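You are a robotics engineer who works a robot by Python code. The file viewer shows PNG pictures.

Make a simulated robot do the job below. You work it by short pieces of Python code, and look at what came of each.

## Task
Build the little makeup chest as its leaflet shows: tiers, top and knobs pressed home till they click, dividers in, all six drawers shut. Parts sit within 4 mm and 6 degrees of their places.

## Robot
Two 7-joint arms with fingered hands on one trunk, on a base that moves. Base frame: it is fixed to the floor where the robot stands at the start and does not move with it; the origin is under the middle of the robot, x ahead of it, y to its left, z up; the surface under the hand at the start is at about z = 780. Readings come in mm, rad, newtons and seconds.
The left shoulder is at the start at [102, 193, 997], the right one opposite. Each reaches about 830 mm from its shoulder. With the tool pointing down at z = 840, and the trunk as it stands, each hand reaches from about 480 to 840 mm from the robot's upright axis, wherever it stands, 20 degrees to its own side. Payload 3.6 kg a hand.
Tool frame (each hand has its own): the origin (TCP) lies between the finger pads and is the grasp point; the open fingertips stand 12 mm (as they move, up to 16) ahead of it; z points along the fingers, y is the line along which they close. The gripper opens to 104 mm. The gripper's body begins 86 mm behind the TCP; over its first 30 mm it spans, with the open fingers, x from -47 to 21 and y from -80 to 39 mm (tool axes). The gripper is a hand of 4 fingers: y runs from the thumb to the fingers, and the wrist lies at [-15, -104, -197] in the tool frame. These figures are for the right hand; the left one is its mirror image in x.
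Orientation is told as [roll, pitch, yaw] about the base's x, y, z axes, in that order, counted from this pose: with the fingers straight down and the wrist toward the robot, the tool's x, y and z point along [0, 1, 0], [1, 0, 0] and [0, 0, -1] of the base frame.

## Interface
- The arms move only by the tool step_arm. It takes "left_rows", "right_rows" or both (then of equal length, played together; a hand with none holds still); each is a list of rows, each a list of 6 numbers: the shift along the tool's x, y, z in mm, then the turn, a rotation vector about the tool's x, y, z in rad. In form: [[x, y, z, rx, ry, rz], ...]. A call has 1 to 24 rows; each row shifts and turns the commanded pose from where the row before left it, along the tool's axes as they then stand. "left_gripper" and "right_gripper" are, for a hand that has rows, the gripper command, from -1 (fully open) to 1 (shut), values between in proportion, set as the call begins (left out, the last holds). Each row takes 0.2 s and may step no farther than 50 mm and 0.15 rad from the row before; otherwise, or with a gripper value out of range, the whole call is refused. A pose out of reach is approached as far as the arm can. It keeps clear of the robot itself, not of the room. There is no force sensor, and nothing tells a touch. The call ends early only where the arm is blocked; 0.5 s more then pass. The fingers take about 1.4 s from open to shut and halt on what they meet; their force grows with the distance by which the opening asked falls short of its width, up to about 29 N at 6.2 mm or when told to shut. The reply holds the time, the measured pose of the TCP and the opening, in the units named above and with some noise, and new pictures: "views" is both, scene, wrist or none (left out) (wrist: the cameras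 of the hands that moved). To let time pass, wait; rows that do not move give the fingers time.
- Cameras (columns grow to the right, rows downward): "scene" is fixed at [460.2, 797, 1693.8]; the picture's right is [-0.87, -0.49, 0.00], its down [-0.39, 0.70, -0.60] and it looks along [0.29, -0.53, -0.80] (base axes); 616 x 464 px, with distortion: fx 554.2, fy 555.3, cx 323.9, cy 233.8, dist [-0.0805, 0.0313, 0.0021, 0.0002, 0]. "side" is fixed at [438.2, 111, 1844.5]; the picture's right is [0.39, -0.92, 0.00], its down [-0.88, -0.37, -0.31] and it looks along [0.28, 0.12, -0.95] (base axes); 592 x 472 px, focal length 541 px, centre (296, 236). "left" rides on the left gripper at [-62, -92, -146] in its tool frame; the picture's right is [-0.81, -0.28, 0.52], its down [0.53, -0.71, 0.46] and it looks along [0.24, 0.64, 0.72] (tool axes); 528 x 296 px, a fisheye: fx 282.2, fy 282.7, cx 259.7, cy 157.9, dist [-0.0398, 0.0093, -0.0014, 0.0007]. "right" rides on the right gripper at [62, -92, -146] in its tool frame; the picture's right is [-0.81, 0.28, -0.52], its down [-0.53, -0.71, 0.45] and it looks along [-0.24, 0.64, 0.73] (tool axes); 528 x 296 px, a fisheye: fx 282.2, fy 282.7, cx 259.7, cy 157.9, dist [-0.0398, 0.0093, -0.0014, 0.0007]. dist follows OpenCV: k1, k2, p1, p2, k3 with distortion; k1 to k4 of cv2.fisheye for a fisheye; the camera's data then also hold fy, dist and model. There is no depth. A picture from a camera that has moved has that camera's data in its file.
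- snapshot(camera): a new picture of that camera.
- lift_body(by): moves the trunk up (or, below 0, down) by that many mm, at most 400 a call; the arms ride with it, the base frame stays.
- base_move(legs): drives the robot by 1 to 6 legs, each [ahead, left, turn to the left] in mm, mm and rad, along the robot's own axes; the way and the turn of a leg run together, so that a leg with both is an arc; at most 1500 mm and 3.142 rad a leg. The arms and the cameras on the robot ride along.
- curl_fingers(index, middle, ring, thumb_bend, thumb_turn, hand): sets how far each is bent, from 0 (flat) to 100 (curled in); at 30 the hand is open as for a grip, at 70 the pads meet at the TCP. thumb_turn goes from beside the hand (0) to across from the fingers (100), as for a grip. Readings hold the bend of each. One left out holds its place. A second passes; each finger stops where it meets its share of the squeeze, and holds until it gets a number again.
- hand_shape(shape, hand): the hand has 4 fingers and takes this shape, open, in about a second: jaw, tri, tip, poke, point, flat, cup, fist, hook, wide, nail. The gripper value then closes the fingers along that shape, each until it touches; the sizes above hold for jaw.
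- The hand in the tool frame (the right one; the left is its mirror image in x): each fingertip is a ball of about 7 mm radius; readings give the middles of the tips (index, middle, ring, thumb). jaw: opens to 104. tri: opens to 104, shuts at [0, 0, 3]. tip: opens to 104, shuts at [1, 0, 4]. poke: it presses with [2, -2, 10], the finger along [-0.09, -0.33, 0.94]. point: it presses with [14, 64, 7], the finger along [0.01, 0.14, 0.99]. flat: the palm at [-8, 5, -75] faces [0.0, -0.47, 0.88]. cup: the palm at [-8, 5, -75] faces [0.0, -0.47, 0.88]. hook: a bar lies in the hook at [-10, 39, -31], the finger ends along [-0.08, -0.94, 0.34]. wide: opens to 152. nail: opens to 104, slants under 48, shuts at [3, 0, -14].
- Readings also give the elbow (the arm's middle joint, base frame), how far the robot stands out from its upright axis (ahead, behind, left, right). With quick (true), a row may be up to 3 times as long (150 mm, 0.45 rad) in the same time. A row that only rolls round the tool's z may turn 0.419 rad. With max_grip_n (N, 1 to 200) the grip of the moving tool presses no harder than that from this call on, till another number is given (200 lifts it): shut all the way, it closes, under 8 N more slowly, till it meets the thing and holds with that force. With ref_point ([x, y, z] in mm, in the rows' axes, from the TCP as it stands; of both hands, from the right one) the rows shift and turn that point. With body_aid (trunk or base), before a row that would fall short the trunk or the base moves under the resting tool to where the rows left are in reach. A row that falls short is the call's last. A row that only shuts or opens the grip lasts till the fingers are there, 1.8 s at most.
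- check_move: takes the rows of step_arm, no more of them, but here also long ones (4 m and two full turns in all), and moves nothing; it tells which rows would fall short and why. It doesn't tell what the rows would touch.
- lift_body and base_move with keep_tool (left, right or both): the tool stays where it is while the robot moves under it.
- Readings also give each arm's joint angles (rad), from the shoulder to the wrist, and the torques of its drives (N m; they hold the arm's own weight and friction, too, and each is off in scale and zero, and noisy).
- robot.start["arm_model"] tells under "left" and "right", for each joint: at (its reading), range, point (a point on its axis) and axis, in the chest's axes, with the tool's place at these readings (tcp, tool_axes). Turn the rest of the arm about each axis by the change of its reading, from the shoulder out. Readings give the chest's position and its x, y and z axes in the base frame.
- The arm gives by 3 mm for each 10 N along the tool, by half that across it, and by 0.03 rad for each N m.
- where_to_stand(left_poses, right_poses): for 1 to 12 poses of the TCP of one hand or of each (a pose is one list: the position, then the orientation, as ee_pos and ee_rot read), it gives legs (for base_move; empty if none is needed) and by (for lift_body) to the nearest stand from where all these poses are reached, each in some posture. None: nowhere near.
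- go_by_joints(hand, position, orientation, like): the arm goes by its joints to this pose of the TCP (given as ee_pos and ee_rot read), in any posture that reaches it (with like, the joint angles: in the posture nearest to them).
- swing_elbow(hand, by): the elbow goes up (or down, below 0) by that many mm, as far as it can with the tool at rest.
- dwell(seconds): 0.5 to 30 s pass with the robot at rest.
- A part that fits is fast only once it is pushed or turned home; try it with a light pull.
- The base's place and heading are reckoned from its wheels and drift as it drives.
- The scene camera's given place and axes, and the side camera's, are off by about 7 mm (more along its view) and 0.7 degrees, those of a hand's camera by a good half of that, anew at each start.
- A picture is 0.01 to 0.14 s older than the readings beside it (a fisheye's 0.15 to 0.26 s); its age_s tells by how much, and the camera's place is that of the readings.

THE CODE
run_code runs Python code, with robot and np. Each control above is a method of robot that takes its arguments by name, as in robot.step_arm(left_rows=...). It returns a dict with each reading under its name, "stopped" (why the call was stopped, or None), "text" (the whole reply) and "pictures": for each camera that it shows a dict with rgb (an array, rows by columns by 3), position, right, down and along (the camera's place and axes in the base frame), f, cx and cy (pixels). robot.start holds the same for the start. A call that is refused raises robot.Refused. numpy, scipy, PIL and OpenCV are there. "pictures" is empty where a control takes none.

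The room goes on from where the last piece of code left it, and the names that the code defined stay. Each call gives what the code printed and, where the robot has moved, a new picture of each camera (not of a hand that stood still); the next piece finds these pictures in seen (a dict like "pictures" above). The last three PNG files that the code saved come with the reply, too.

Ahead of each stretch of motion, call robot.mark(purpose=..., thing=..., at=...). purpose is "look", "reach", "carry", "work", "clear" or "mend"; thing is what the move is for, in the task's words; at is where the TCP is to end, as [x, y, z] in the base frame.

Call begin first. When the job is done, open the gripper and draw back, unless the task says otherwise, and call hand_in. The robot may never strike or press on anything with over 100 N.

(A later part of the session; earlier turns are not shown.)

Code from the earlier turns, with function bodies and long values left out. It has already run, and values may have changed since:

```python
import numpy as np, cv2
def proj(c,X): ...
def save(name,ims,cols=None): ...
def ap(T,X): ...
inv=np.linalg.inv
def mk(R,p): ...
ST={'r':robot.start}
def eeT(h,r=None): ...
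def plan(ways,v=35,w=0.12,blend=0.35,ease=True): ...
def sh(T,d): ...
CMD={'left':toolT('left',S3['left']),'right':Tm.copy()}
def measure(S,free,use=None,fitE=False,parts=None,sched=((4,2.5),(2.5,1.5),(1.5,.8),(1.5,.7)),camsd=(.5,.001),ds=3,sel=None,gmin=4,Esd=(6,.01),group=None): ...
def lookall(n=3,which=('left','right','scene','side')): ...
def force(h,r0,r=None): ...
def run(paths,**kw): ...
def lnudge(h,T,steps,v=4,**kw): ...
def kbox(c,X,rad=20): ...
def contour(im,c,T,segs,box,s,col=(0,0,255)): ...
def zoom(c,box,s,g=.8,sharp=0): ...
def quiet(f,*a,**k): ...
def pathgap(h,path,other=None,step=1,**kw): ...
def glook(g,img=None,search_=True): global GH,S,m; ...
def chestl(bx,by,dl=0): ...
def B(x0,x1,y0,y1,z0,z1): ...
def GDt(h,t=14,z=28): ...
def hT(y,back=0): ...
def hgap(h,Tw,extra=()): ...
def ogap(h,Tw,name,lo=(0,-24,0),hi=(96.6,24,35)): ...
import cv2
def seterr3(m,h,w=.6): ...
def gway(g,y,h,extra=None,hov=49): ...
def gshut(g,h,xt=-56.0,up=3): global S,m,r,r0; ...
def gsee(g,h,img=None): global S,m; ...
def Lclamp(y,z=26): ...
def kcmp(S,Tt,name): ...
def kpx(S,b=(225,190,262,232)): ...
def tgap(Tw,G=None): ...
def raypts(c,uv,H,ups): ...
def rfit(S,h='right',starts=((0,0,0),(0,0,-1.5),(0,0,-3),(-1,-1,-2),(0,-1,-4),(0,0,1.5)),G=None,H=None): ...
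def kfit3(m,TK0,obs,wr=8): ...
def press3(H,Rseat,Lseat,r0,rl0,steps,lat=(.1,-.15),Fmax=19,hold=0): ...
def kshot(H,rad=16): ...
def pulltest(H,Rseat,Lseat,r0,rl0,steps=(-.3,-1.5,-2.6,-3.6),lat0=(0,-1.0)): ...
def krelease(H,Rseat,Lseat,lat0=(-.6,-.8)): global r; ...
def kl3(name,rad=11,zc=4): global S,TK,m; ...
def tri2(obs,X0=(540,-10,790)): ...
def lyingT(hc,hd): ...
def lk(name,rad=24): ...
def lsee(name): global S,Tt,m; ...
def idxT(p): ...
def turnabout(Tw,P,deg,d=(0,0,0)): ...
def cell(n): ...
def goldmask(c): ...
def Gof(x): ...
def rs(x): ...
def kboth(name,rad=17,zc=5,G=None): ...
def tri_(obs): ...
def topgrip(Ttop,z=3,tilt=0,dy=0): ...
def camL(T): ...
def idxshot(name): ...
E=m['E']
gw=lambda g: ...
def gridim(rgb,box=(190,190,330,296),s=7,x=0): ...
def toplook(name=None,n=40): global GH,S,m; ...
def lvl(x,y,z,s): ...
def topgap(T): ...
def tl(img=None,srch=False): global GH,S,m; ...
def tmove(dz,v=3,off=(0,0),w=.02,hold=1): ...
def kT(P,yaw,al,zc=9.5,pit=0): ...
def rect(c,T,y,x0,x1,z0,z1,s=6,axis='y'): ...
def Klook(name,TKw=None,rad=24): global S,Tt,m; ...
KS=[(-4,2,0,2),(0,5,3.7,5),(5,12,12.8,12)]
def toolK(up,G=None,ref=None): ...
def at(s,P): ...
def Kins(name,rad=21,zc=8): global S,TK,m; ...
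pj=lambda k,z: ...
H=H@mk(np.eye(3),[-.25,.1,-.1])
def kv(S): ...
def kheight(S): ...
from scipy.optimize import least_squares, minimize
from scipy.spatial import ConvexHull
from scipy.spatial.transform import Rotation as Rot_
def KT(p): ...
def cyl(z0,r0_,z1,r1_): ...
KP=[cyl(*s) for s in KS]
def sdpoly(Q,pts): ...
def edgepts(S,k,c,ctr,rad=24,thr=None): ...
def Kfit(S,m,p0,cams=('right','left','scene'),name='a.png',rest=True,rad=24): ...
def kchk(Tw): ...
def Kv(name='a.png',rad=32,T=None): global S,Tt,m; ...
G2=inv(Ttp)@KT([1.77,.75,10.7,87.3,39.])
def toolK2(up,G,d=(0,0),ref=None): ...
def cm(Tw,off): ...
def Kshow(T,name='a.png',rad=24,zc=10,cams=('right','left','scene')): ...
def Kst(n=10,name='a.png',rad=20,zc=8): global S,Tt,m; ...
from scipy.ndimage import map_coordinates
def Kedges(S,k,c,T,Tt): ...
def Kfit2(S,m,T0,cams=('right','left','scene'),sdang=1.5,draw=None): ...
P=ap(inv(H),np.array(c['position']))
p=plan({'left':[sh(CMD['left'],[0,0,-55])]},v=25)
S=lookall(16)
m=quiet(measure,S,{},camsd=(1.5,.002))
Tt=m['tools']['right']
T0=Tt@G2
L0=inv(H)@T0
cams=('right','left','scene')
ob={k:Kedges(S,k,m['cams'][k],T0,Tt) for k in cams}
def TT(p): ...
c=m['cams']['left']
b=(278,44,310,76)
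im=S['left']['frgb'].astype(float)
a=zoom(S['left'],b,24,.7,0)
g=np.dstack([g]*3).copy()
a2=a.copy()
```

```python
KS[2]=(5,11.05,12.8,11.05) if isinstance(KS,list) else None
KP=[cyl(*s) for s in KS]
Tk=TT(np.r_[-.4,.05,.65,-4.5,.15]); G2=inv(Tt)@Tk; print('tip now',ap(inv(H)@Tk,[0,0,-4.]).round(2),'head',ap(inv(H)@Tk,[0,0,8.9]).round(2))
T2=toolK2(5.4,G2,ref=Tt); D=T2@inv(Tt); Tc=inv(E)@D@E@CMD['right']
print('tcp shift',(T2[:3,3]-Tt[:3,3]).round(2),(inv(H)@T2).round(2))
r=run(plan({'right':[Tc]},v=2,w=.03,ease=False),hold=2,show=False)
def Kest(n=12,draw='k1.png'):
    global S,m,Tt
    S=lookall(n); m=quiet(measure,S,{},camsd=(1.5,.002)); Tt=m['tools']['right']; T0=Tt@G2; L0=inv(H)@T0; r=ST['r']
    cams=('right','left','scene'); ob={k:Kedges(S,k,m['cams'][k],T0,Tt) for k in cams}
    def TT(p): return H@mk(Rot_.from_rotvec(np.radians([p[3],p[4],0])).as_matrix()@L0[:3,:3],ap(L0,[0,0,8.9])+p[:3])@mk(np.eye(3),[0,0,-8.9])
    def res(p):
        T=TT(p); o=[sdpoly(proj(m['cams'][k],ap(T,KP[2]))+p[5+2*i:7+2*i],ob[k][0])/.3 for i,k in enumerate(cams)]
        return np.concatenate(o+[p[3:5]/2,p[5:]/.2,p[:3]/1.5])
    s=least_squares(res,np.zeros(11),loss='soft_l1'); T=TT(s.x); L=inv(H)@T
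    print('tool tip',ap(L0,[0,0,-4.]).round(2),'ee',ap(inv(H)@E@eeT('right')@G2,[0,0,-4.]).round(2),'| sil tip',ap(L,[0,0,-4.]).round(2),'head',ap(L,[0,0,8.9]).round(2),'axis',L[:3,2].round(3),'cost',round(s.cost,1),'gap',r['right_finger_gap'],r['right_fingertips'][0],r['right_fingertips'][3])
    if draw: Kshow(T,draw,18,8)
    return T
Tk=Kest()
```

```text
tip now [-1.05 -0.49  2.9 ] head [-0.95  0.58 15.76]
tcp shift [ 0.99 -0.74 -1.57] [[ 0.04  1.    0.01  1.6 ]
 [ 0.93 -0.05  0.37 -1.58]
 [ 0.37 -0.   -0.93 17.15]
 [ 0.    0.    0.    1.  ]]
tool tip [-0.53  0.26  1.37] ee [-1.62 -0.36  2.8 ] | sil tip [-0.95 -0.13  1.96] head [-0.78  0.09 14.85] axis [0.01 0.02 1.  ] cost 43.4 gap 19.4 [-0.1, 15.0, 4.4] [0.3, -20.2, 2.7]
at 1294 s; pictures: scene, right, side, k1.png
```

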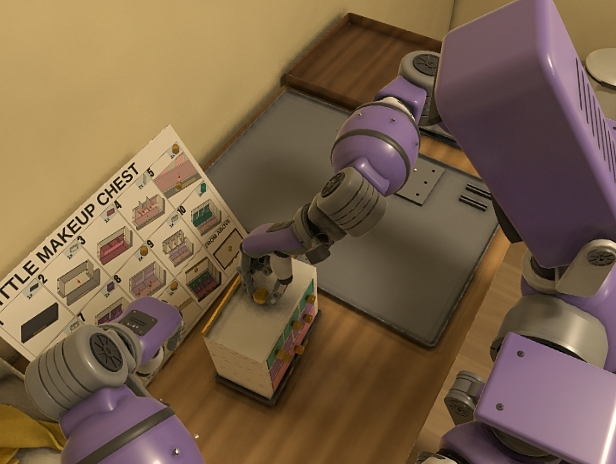

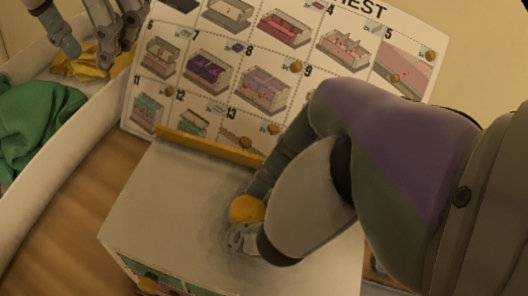

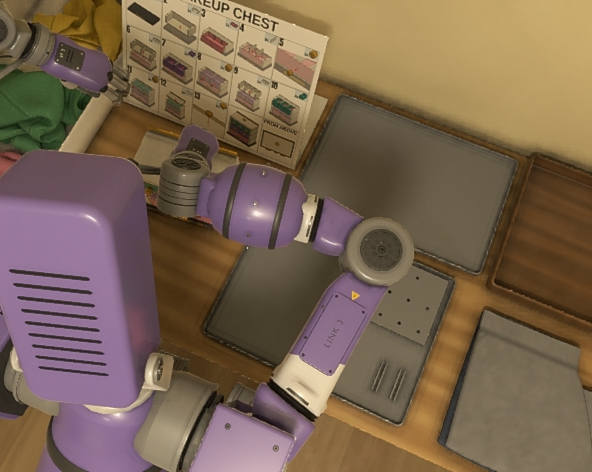

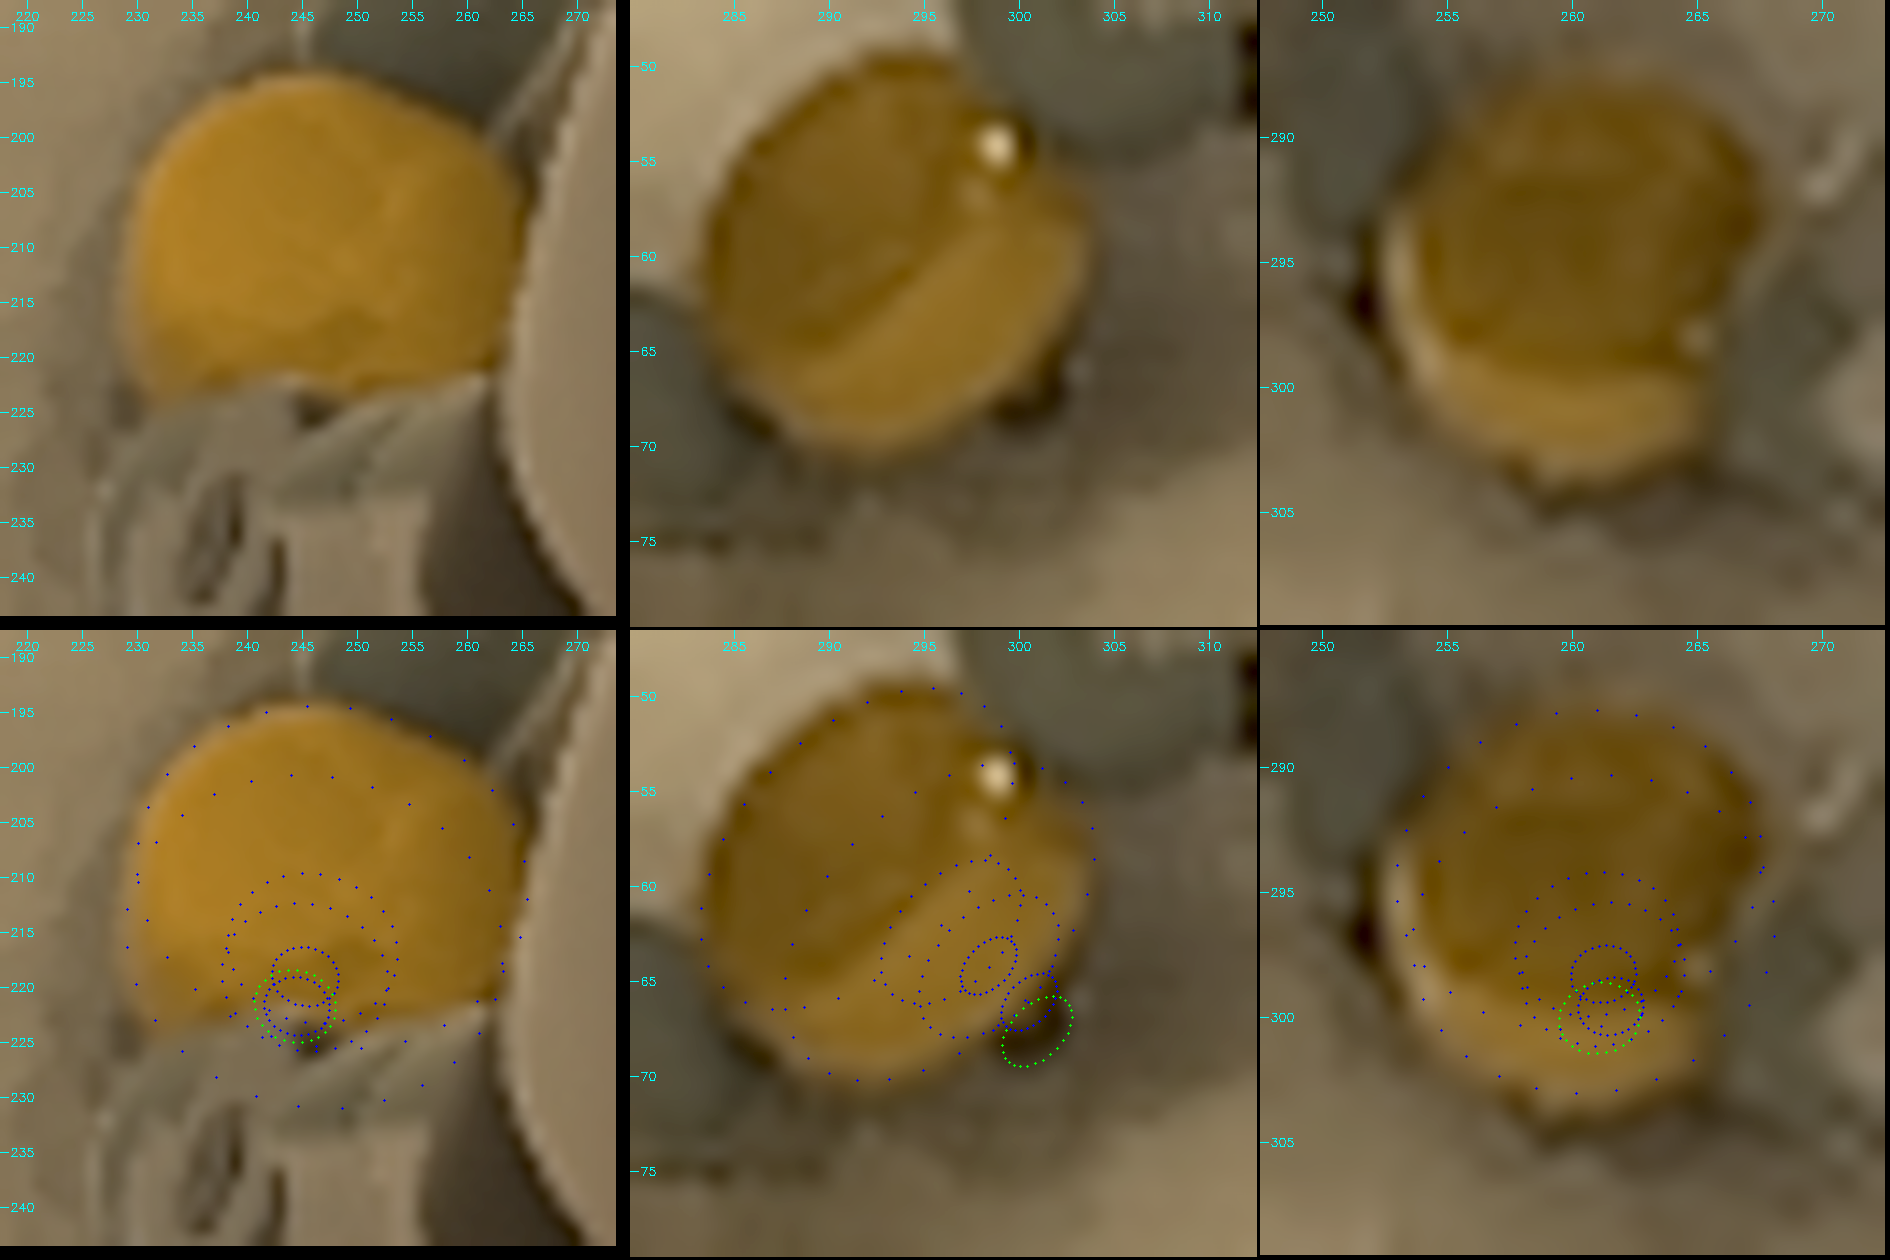

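```python
r=lnudge('right',H,[(.9,0,-1.0)],v=2,hold=2,show=False); r0=r
Tk=Kest(draw='k2.png')
```

```text
tool tip [0.95 0.01 1.11] ee [-0.8  -0.13  1.7 ] | sil tip [ 0.25 -0.54  1.69] head [ 0.74 -0.21 14.58] axis [0.04 0.03 1.  ] cost 53.1 gap 19.4 [-0.1, 15.0, 4.4] [0.3, -20.2, 2.7]
at 1294 s; pictures: scene, side, k2.png
```

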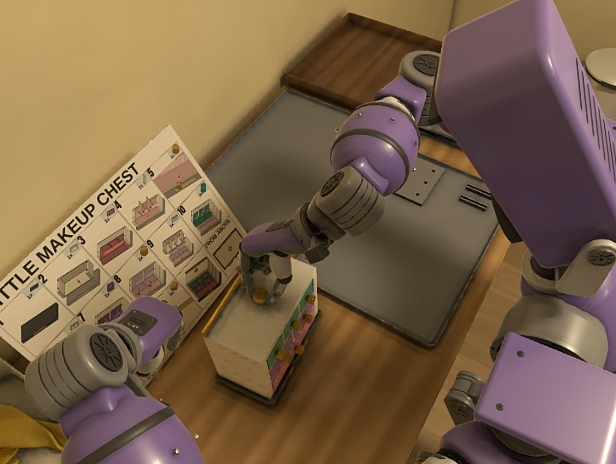

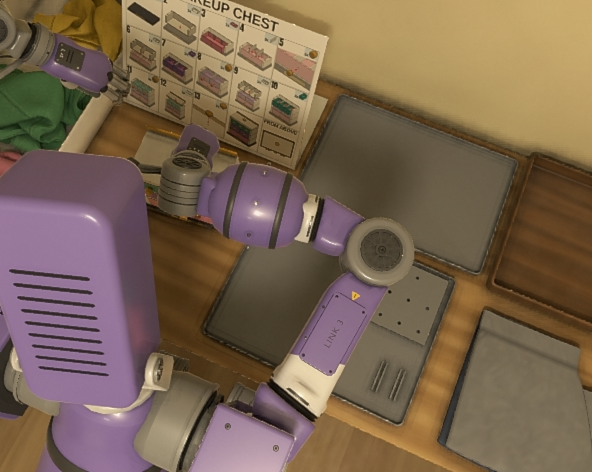

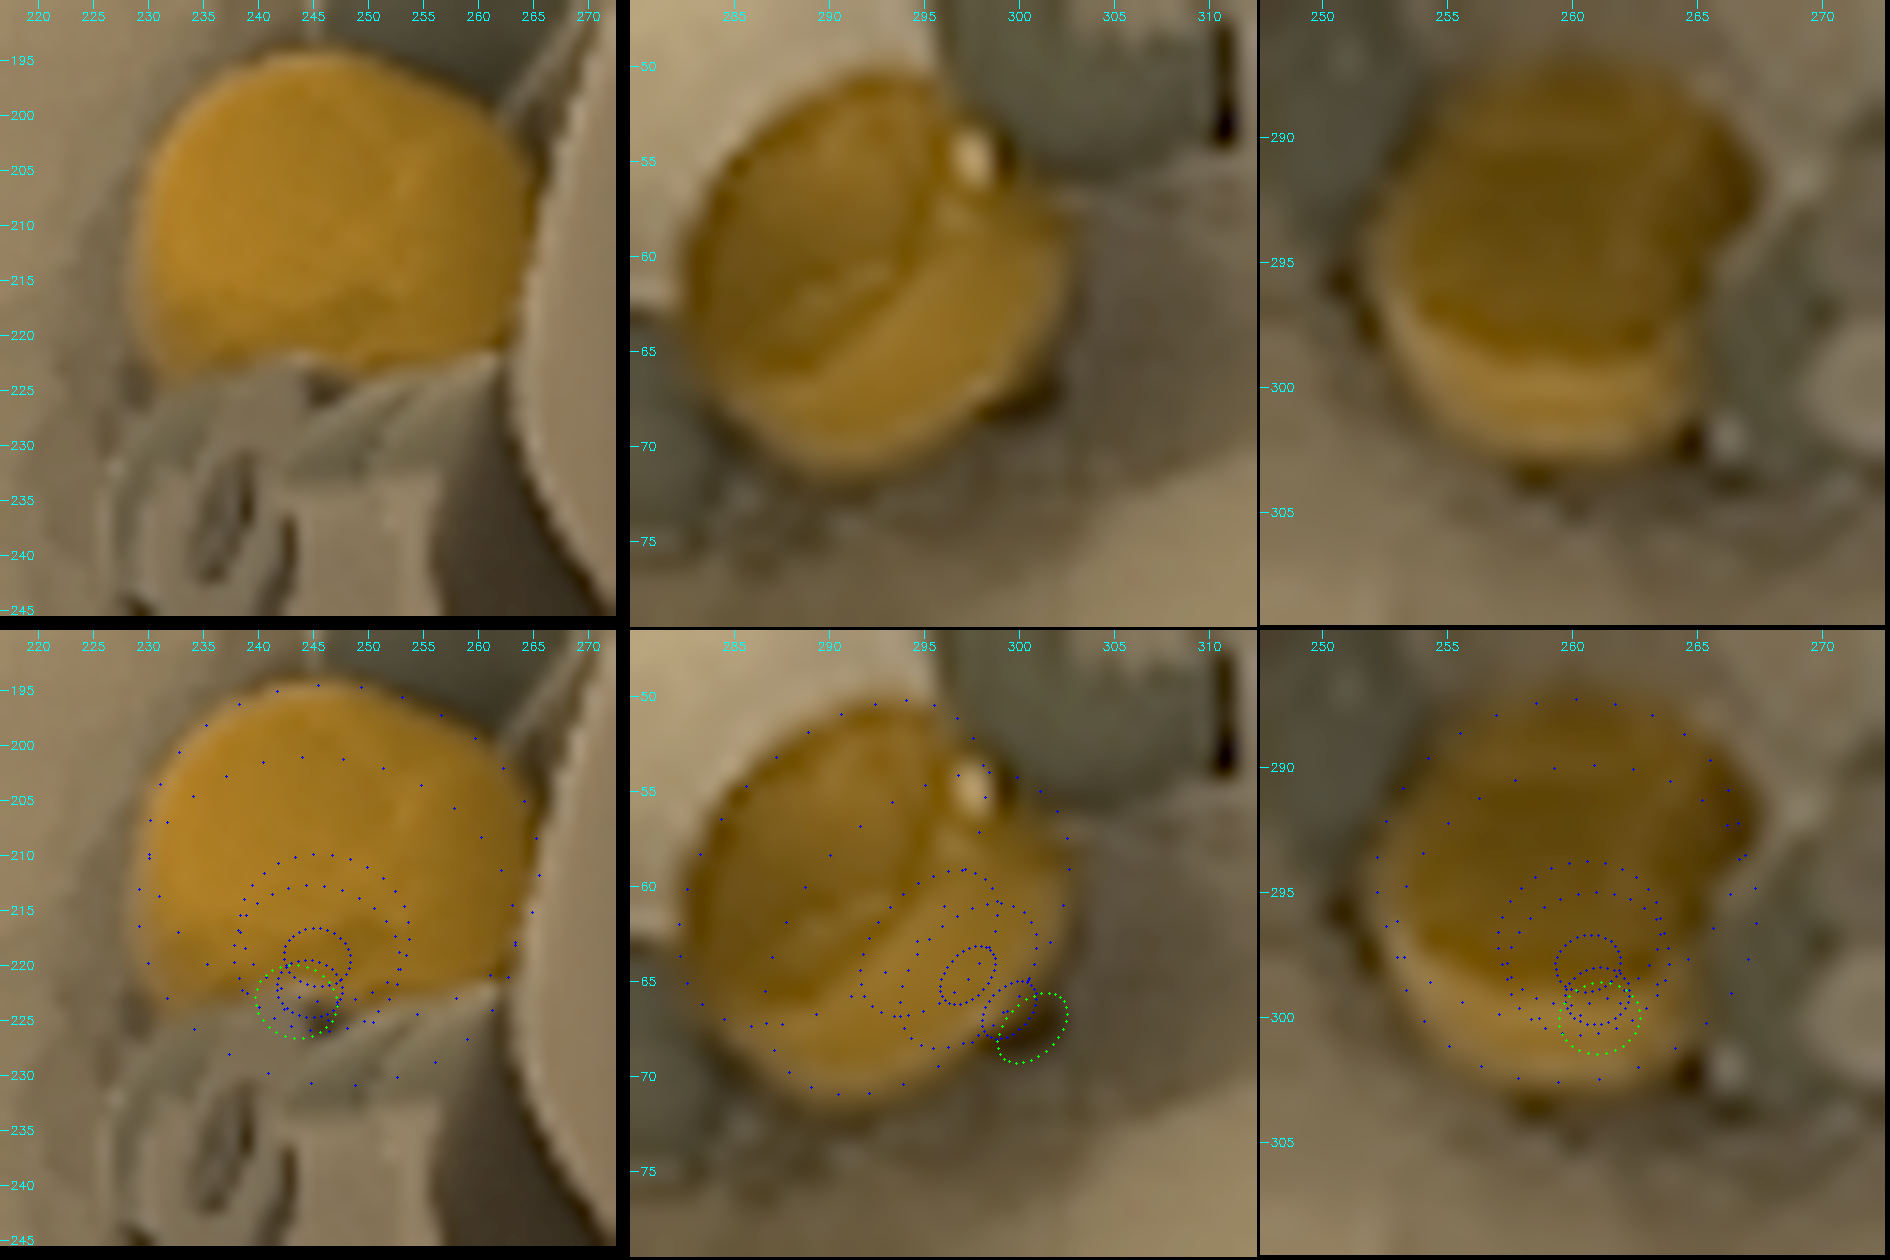

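```python
def kstep(d,**kw):
    r=lnudge('right',H,[d],v=2,hold=kw.pop('hold',0),show=False,**kw)
    F=H[:3,:3].T@force('right',r0); print(d,'F',F.round(1),'ee tip',ap(inv(H)@E@eeT('right')@G2,[0,0,-4.]).round(2),'gap',r['right_finger_gap'],r['right_fingertips'][0],r['right_fingertips'][3]); return F
F=kstep((-.35,.25,-1.6)); 
if F[2]>-2: F=kstep((0,0,-1.2),hold=2)
Tk=Kest(draw='k3.png')
```

```text
(-0.35, 0.25, -1.6) F [ 1.2  0.2 -1.2] ee tip [-0.21 -0.28 -0.8 ] gap 19.4 [-0.1, 15.0, 4.4] [0.3, -20.2, 2.7]
(0, 0, -1.2) F [-0.2 -0.9 -0.2] ee tip [-0.52 -0.45 -0.6 ] gap 19.4 [-0.1, 15.0, 4.4] [0.3, -20.2, 2.7]
tool tip [ 0.69  0.57 -2.76] ee [-0.52 -0.45 -0.6 ] | sil tip [ 0.12 -0.11 -1.63] head [ 0.2   0.4  11.26] axis [0.01 0.04 1.  ] cost 54.0 gap 19.4 [-0.1, 15.0, 4.4] [0.3, -20.2, 2.7]
at 1295 s; pictures: scene, right, side, k3.png
```

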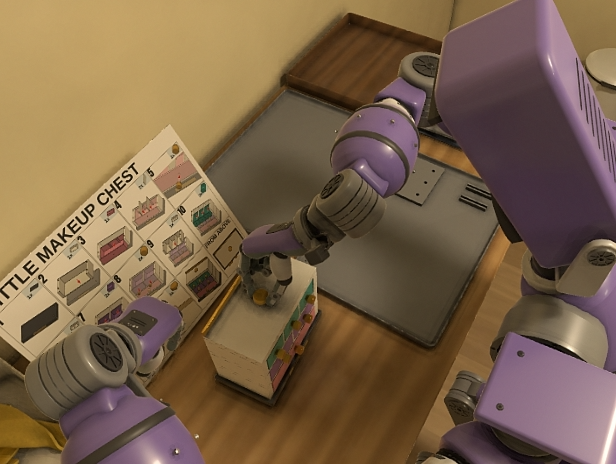

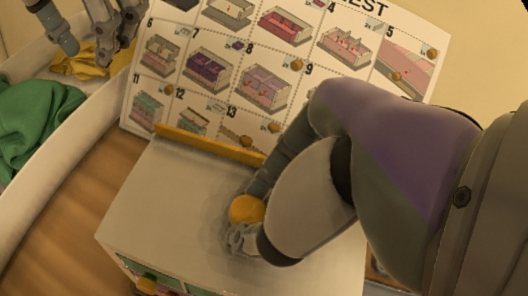

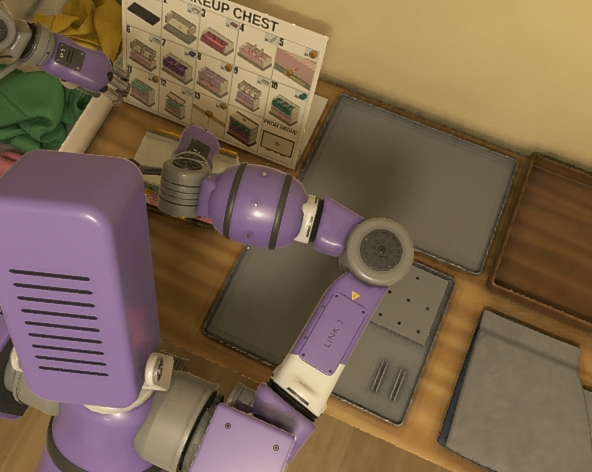

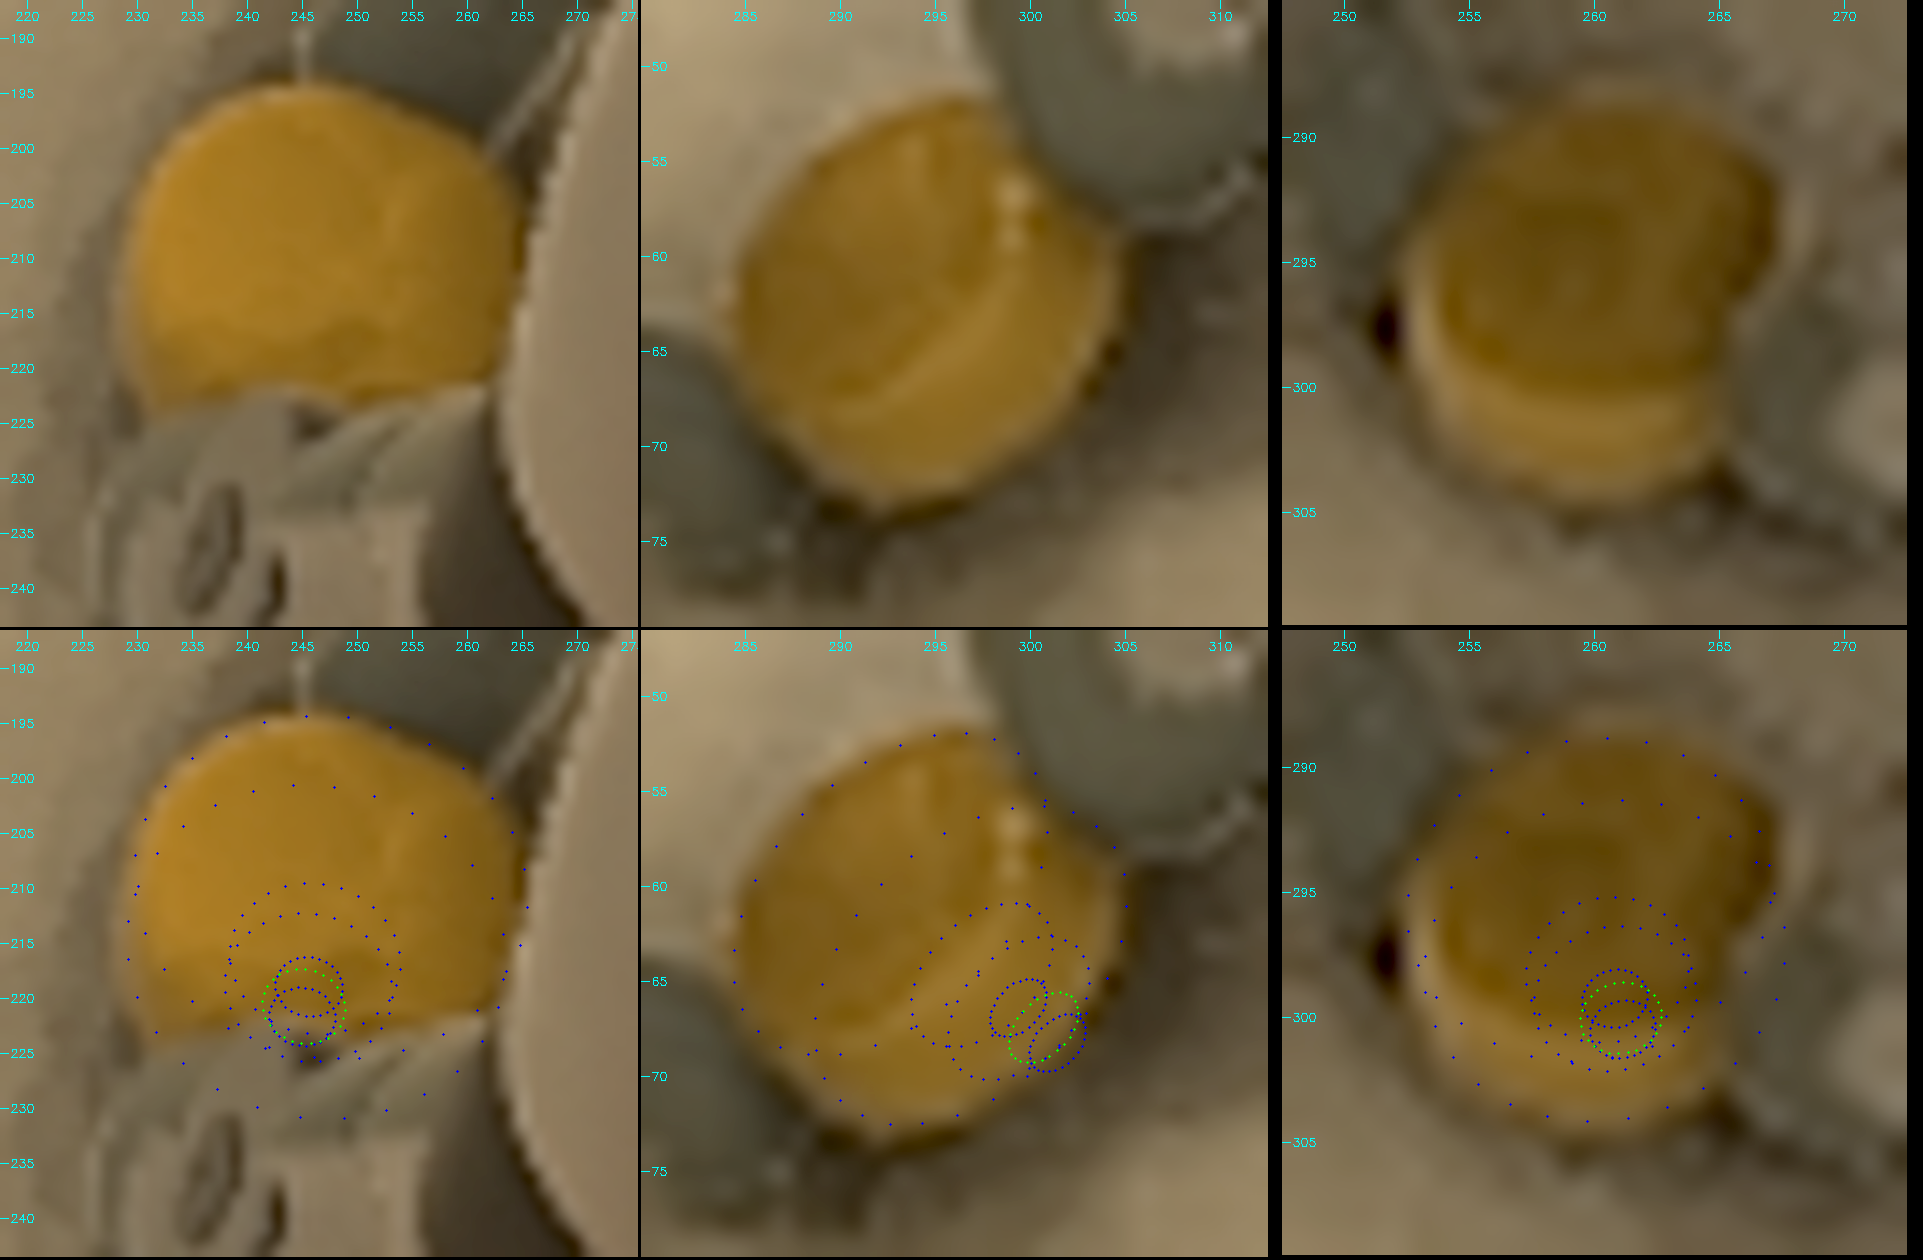

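```python
robot.mark(purpose='work',thing='big knob',at=toolK2(0,G2,ref=Tt)[:3,3].round().tolist())
for i in range(4):
    F=kstep((-.05,-.05,-1.3 if i<2 else -1.0))
    if F[2]<-3.5: break
Tk=Kest(draw='k4.png')
```

```text
(-0.05, -0.05, -1.3) F [ 1.6  1.  -3.5] ee tip [-0.51 -0.25 -1.1 ] gap 19.4 [-0.1, 15.0, 4.4] [0.3, -20.2, 2.7]
(-0.05, -0.05, -1.3) F [ 0.7 -0.2 -3.6] ee tip [ 0.14 -1.31 -3.21] gap 19.4 [-0.1, 15.0, 4.4] [1.6, -19.6, 3.6]
tool tip [ 0.72  0.75 -3.83] ee [ 0.14 -1.31 -3.21] | sil tip [ 0.29  0.02 -2.42] head [ 0.24  0.59 10.46] axis [-0.    0.04  1.  ] cost 47.2 gap 19.4 [-0.1, 15.0, 4.4] [1.6, -19.6, 3.6]
at 1296 s; pictures: scene, side, k4.png
```

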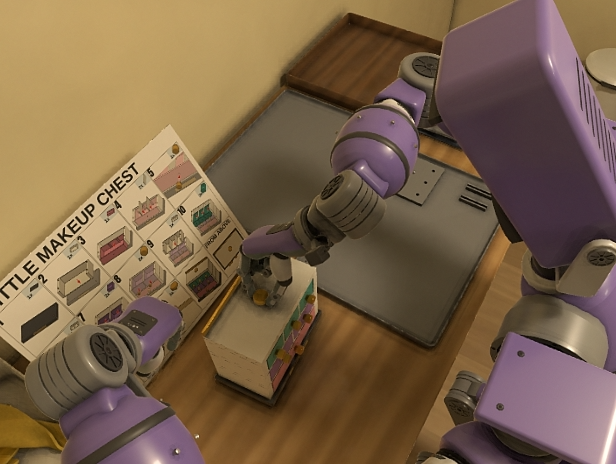

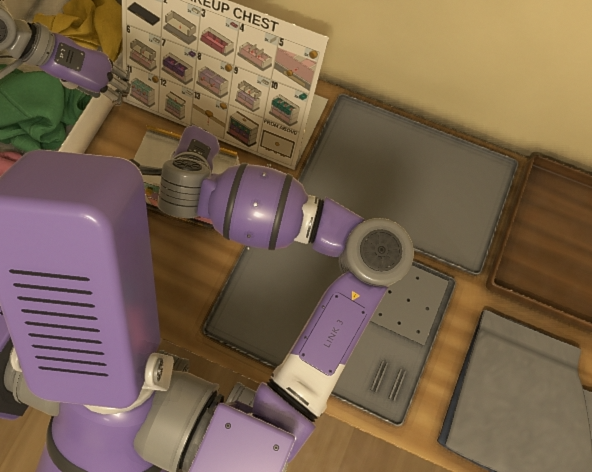

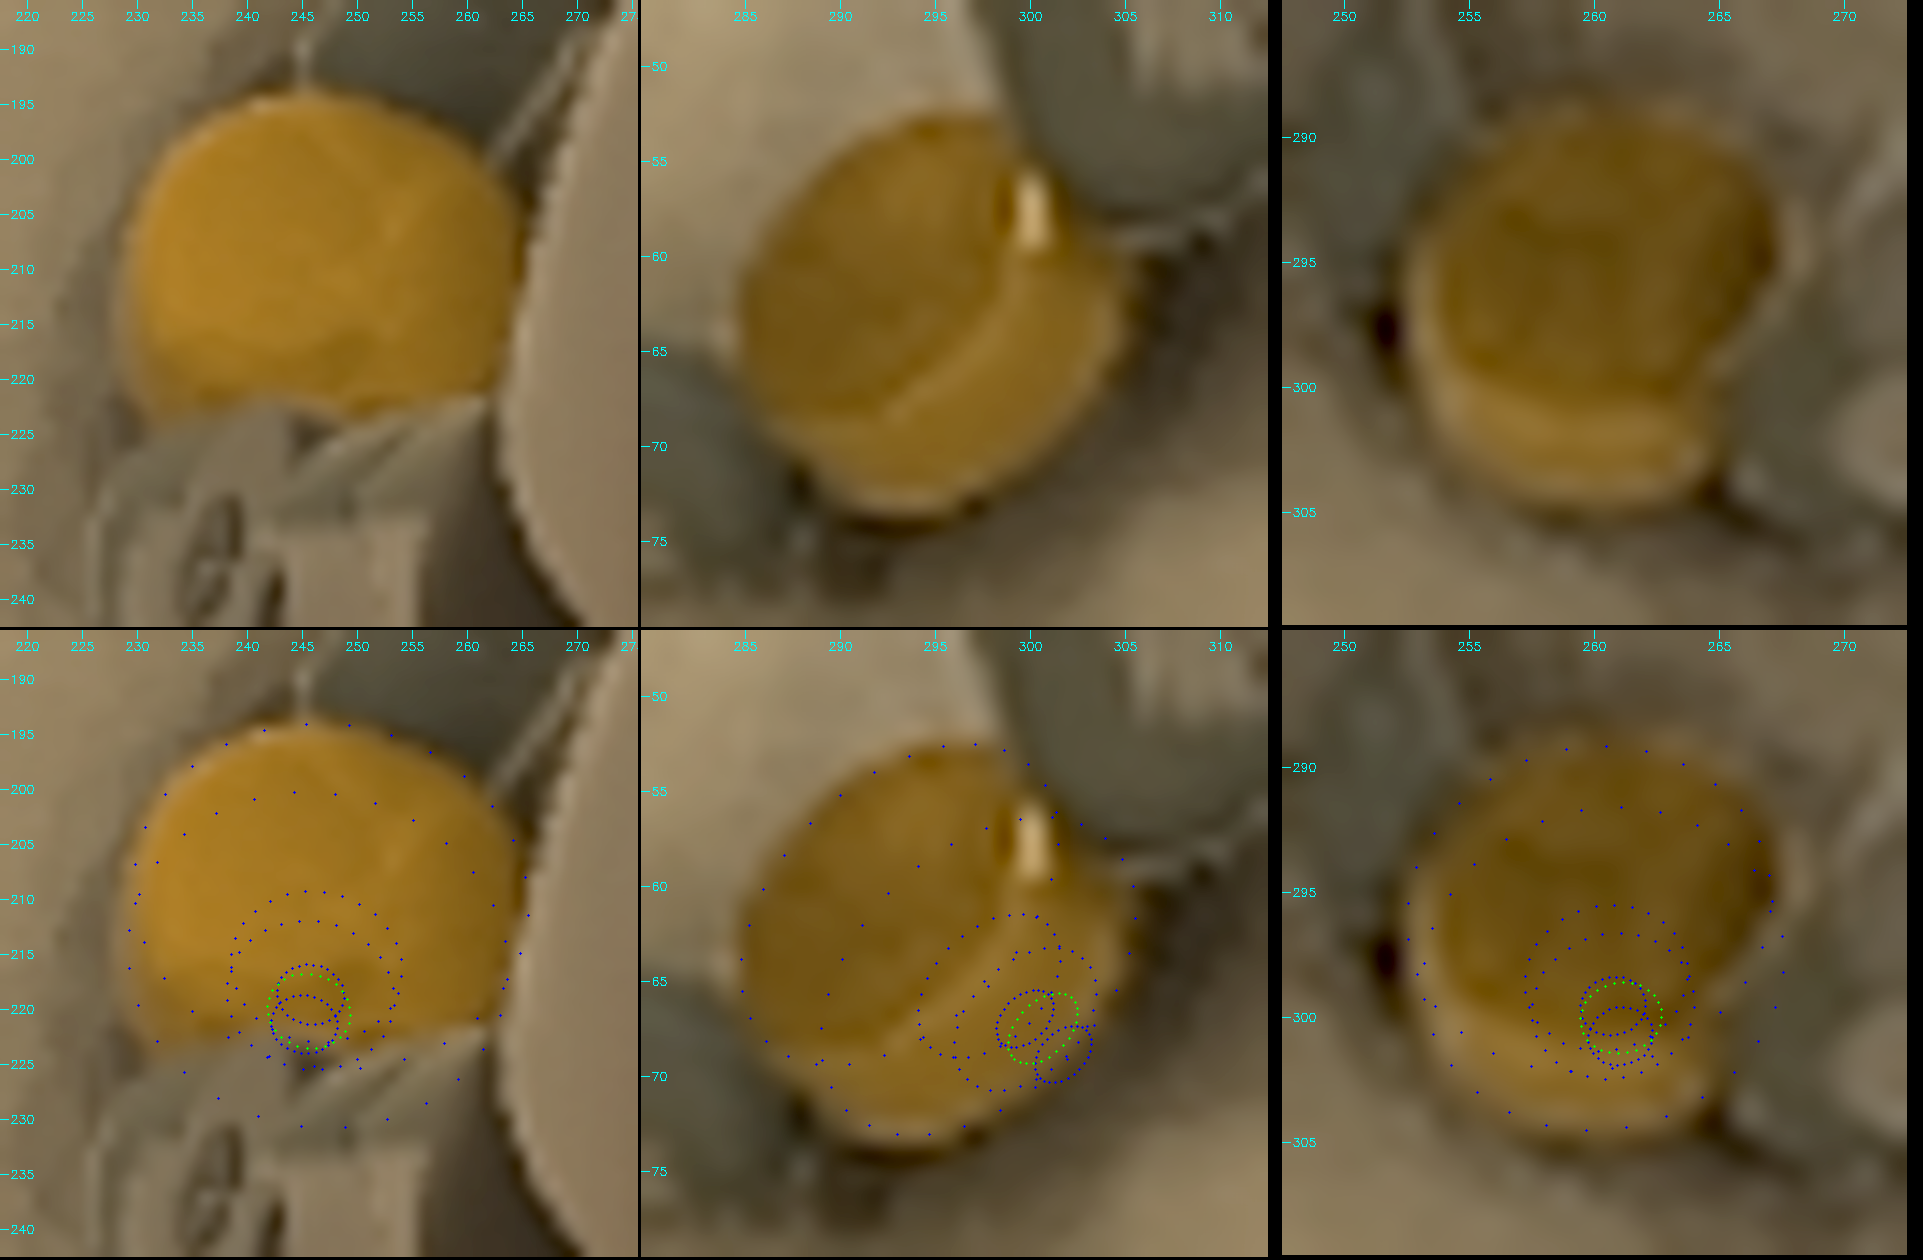

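```python
for i in range(4):
    F=kstep((-.1,-.1,-1.1),**({'max_grip_n':10} if i==0 else {}))
    tp=ST['r']['right_fingertips']
    if F[2]<-8 or abs(tp[3][0])>4 or abs(tp[0][0])>4: break
Tk=Kest(draw='k5.png')
```

```text
(-0.1, -0.1, -1.1) F [ 0.5 -0.8 -4.3] ee tip [-0.15 -1.15 -3.7 ] gap 17.5 [0.9, 14.4, 4.4] [1.1, -18.2, 3.5]
(-0.1, -0.1, -1.1) F [ 1.2 -1.1 -5.2] ee tip [ 0.03 -1.37 -3.7 ] gap 17.6 [0.2, 14.5, 4.1] [1.1, -18.2, 3.5]
(-0.1, -0.1, -1.1) F [ 1.  -0.3 -7.2] ee tip [-0.86 -0.39 -3.21] gap 17.7 [0.2, 14.5, 4.1] [1.1, -18.2, 3.5]
(-0.1, -0.1, -1.1) F [  1.5   0.5 -11.6] ee tip [-0.96 -0.45 -3.3 ] gap 17.8 [0.2, 14.5, 4.1] [1.1, -18.2, 3.5]
tool tip [ 0.4   0.41 -4.16] ee [-0.96 -0.45 -3.3 ] | sil tip [ 0.39 -0.17 -3.17] head [0.22 0.66 9.71] axis [-0.01  0.06  1.  ] cost 24.0 gap 17.8 [0.2, 14.5, 4.1] [1.1, -18.2, 3.5]
at 1298 s; pictures: scene, side, k5.png
```

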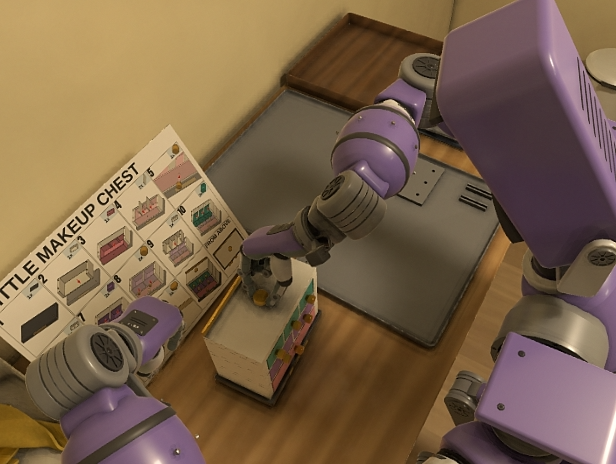

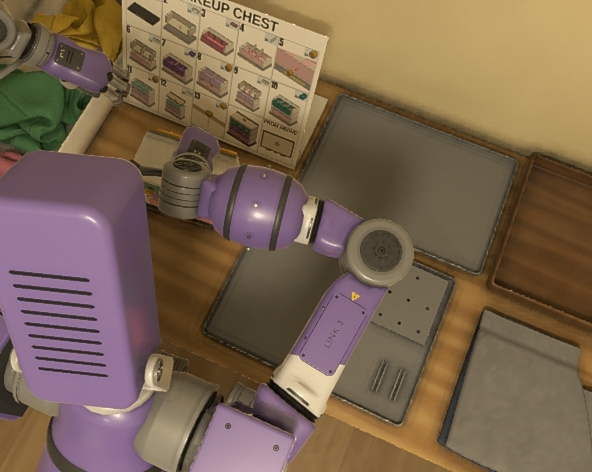

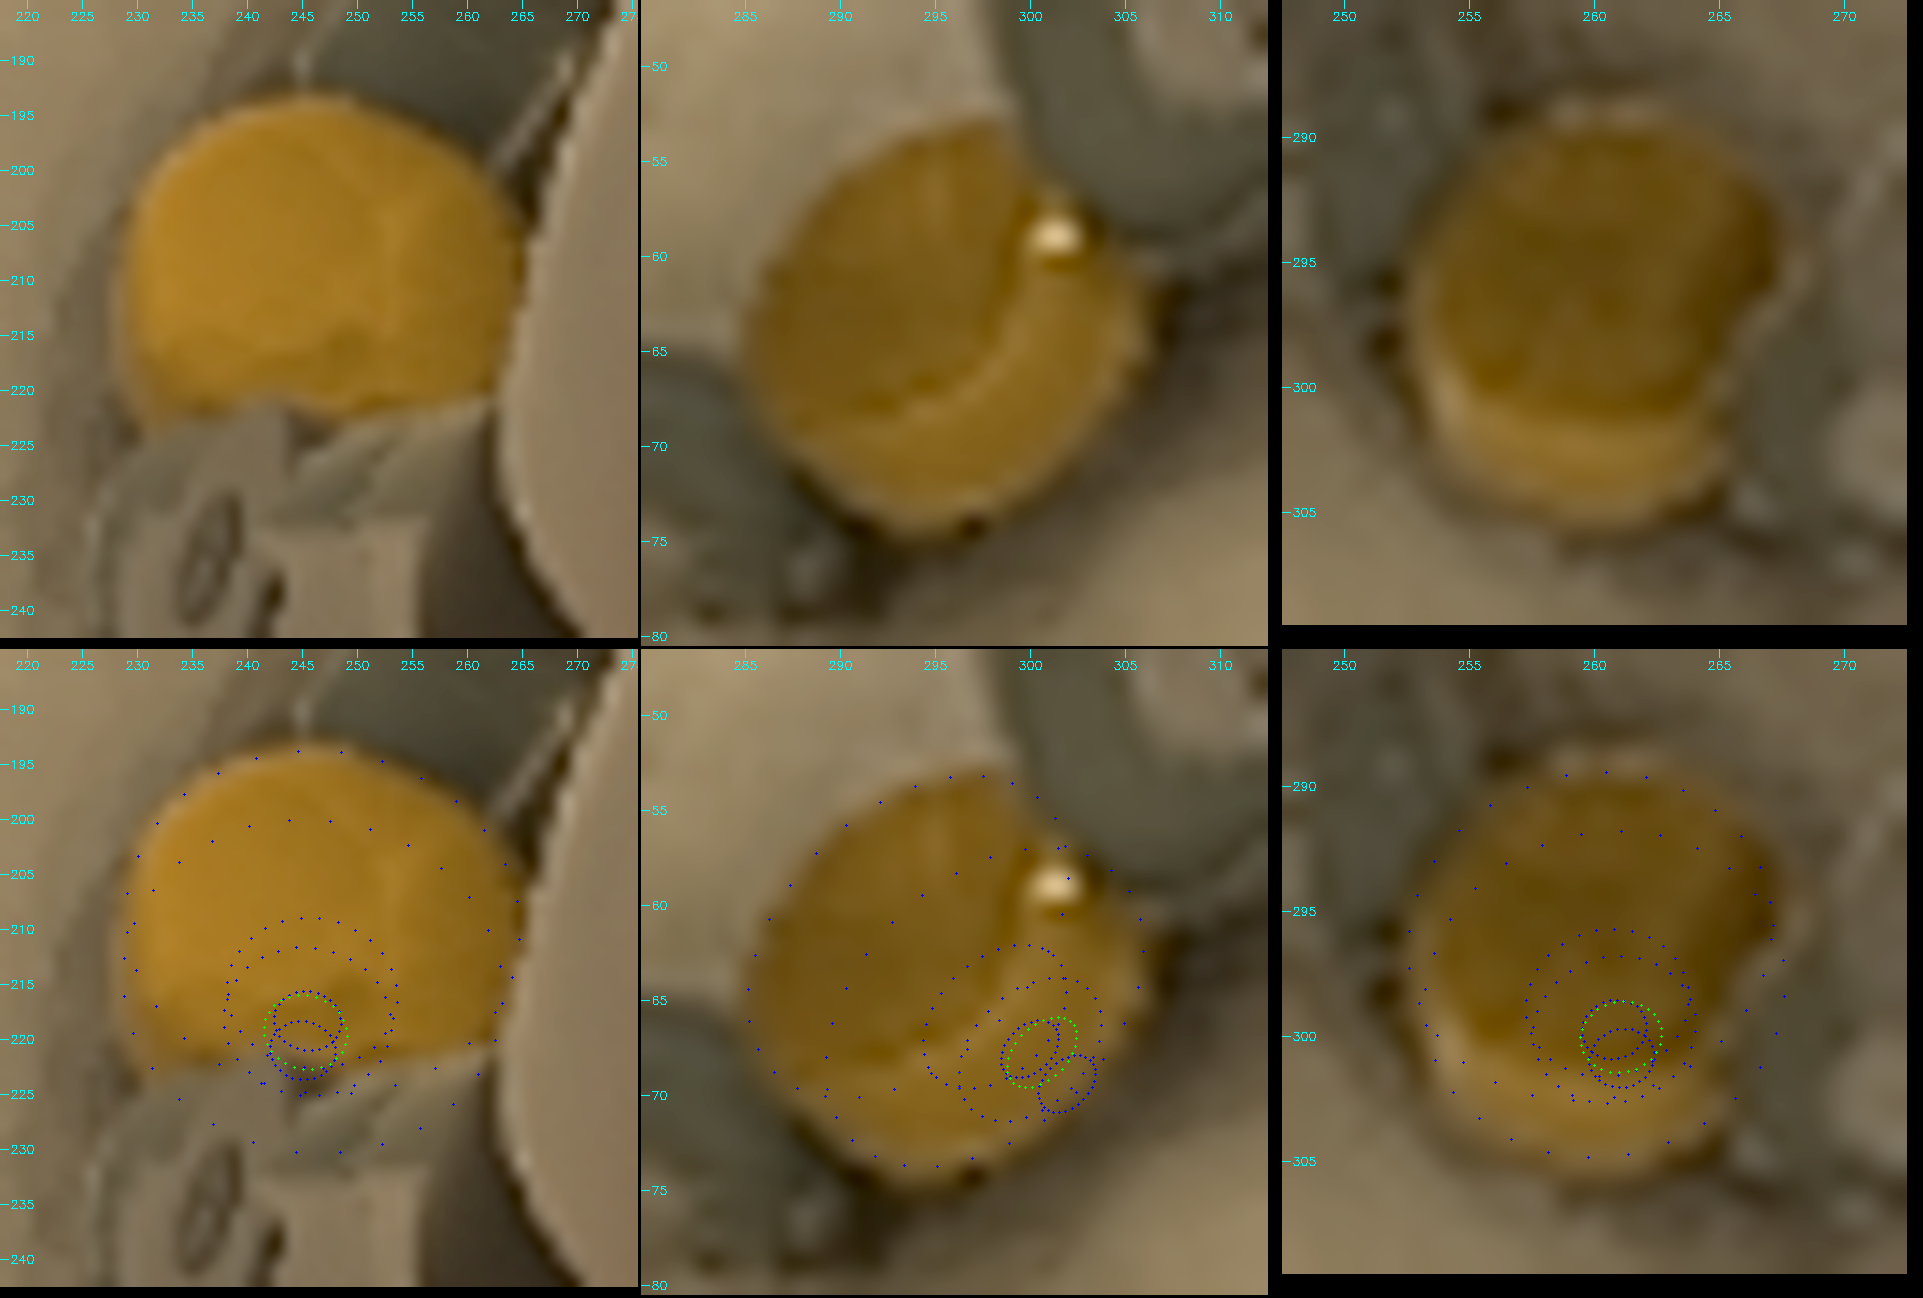

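```python
for i in range(6):
    F=kstep((-.1,-.1,-1.1),**({'max_grip_n':13} if i==0 else {}))
    tp=ST['r']['right_fingertips']
    if F[2]<-20 or abs(tp[3][0])>3.8 or abs(tp[0][0])>3.8 or abs(tp[3][2]-tp[0][2])>3.5: break
Tk=Kest(draw='k6.png')
```

```text
(-0.1, -0.1, -1.1) F [  1.6   0.6 -12.7] ee tip [-1.2  -0.83 -3.6 ] gap 17.5 [1.1, 13.5, 4.5] [1.1, -18.2, 3.5]
(-0.1, -0.1, -1.1) F [  2.4   1.2 -15.7] ee tip [-1.16 -0.54 -3.6 ] gap 17.6 [1.1, 13.5, 4.5] [1.1, -18.2, 3.5]
(-0.1, -0.1, -1.1) F [  1.9   1.  -16.4] ee tip [-1.17 -0.61 -3.6 ] gap 17.6 [1.1, 13.5, 4.5] [1.1, -18.2, 3.5]
(-0.1, -0.1, -1.1) F [  2.3   1.2 -19.1] ee tip [-1.18 -0.59 -3.6 ] gap 17.6 [1.1, 13.5, 4.5] [1.1, -18.2, 3.5]
(-0.1, -0.1, -1.1) F [  2.    1.5 -21.2] ee tip [-1.2  -0.76 -3.69] gap 18.1 [1.1, 13.5, 4.5] [1.1, -18.2, 3.5]
tool tip [-0.01  0.26 -4.5 ] ee [-1.2  -0.76 -3.69] | sil tip [ 0.25 -0.06 -3.22] head [0.13 0.74 9.66] axis [-0.01  0.06  1.  ] cost 26.0 gap 18.1 [1.1, 13.5, 4.5] [1.1, -18.2, 3.5]
at 1300 s; pictures: scene, side, k6.png
```

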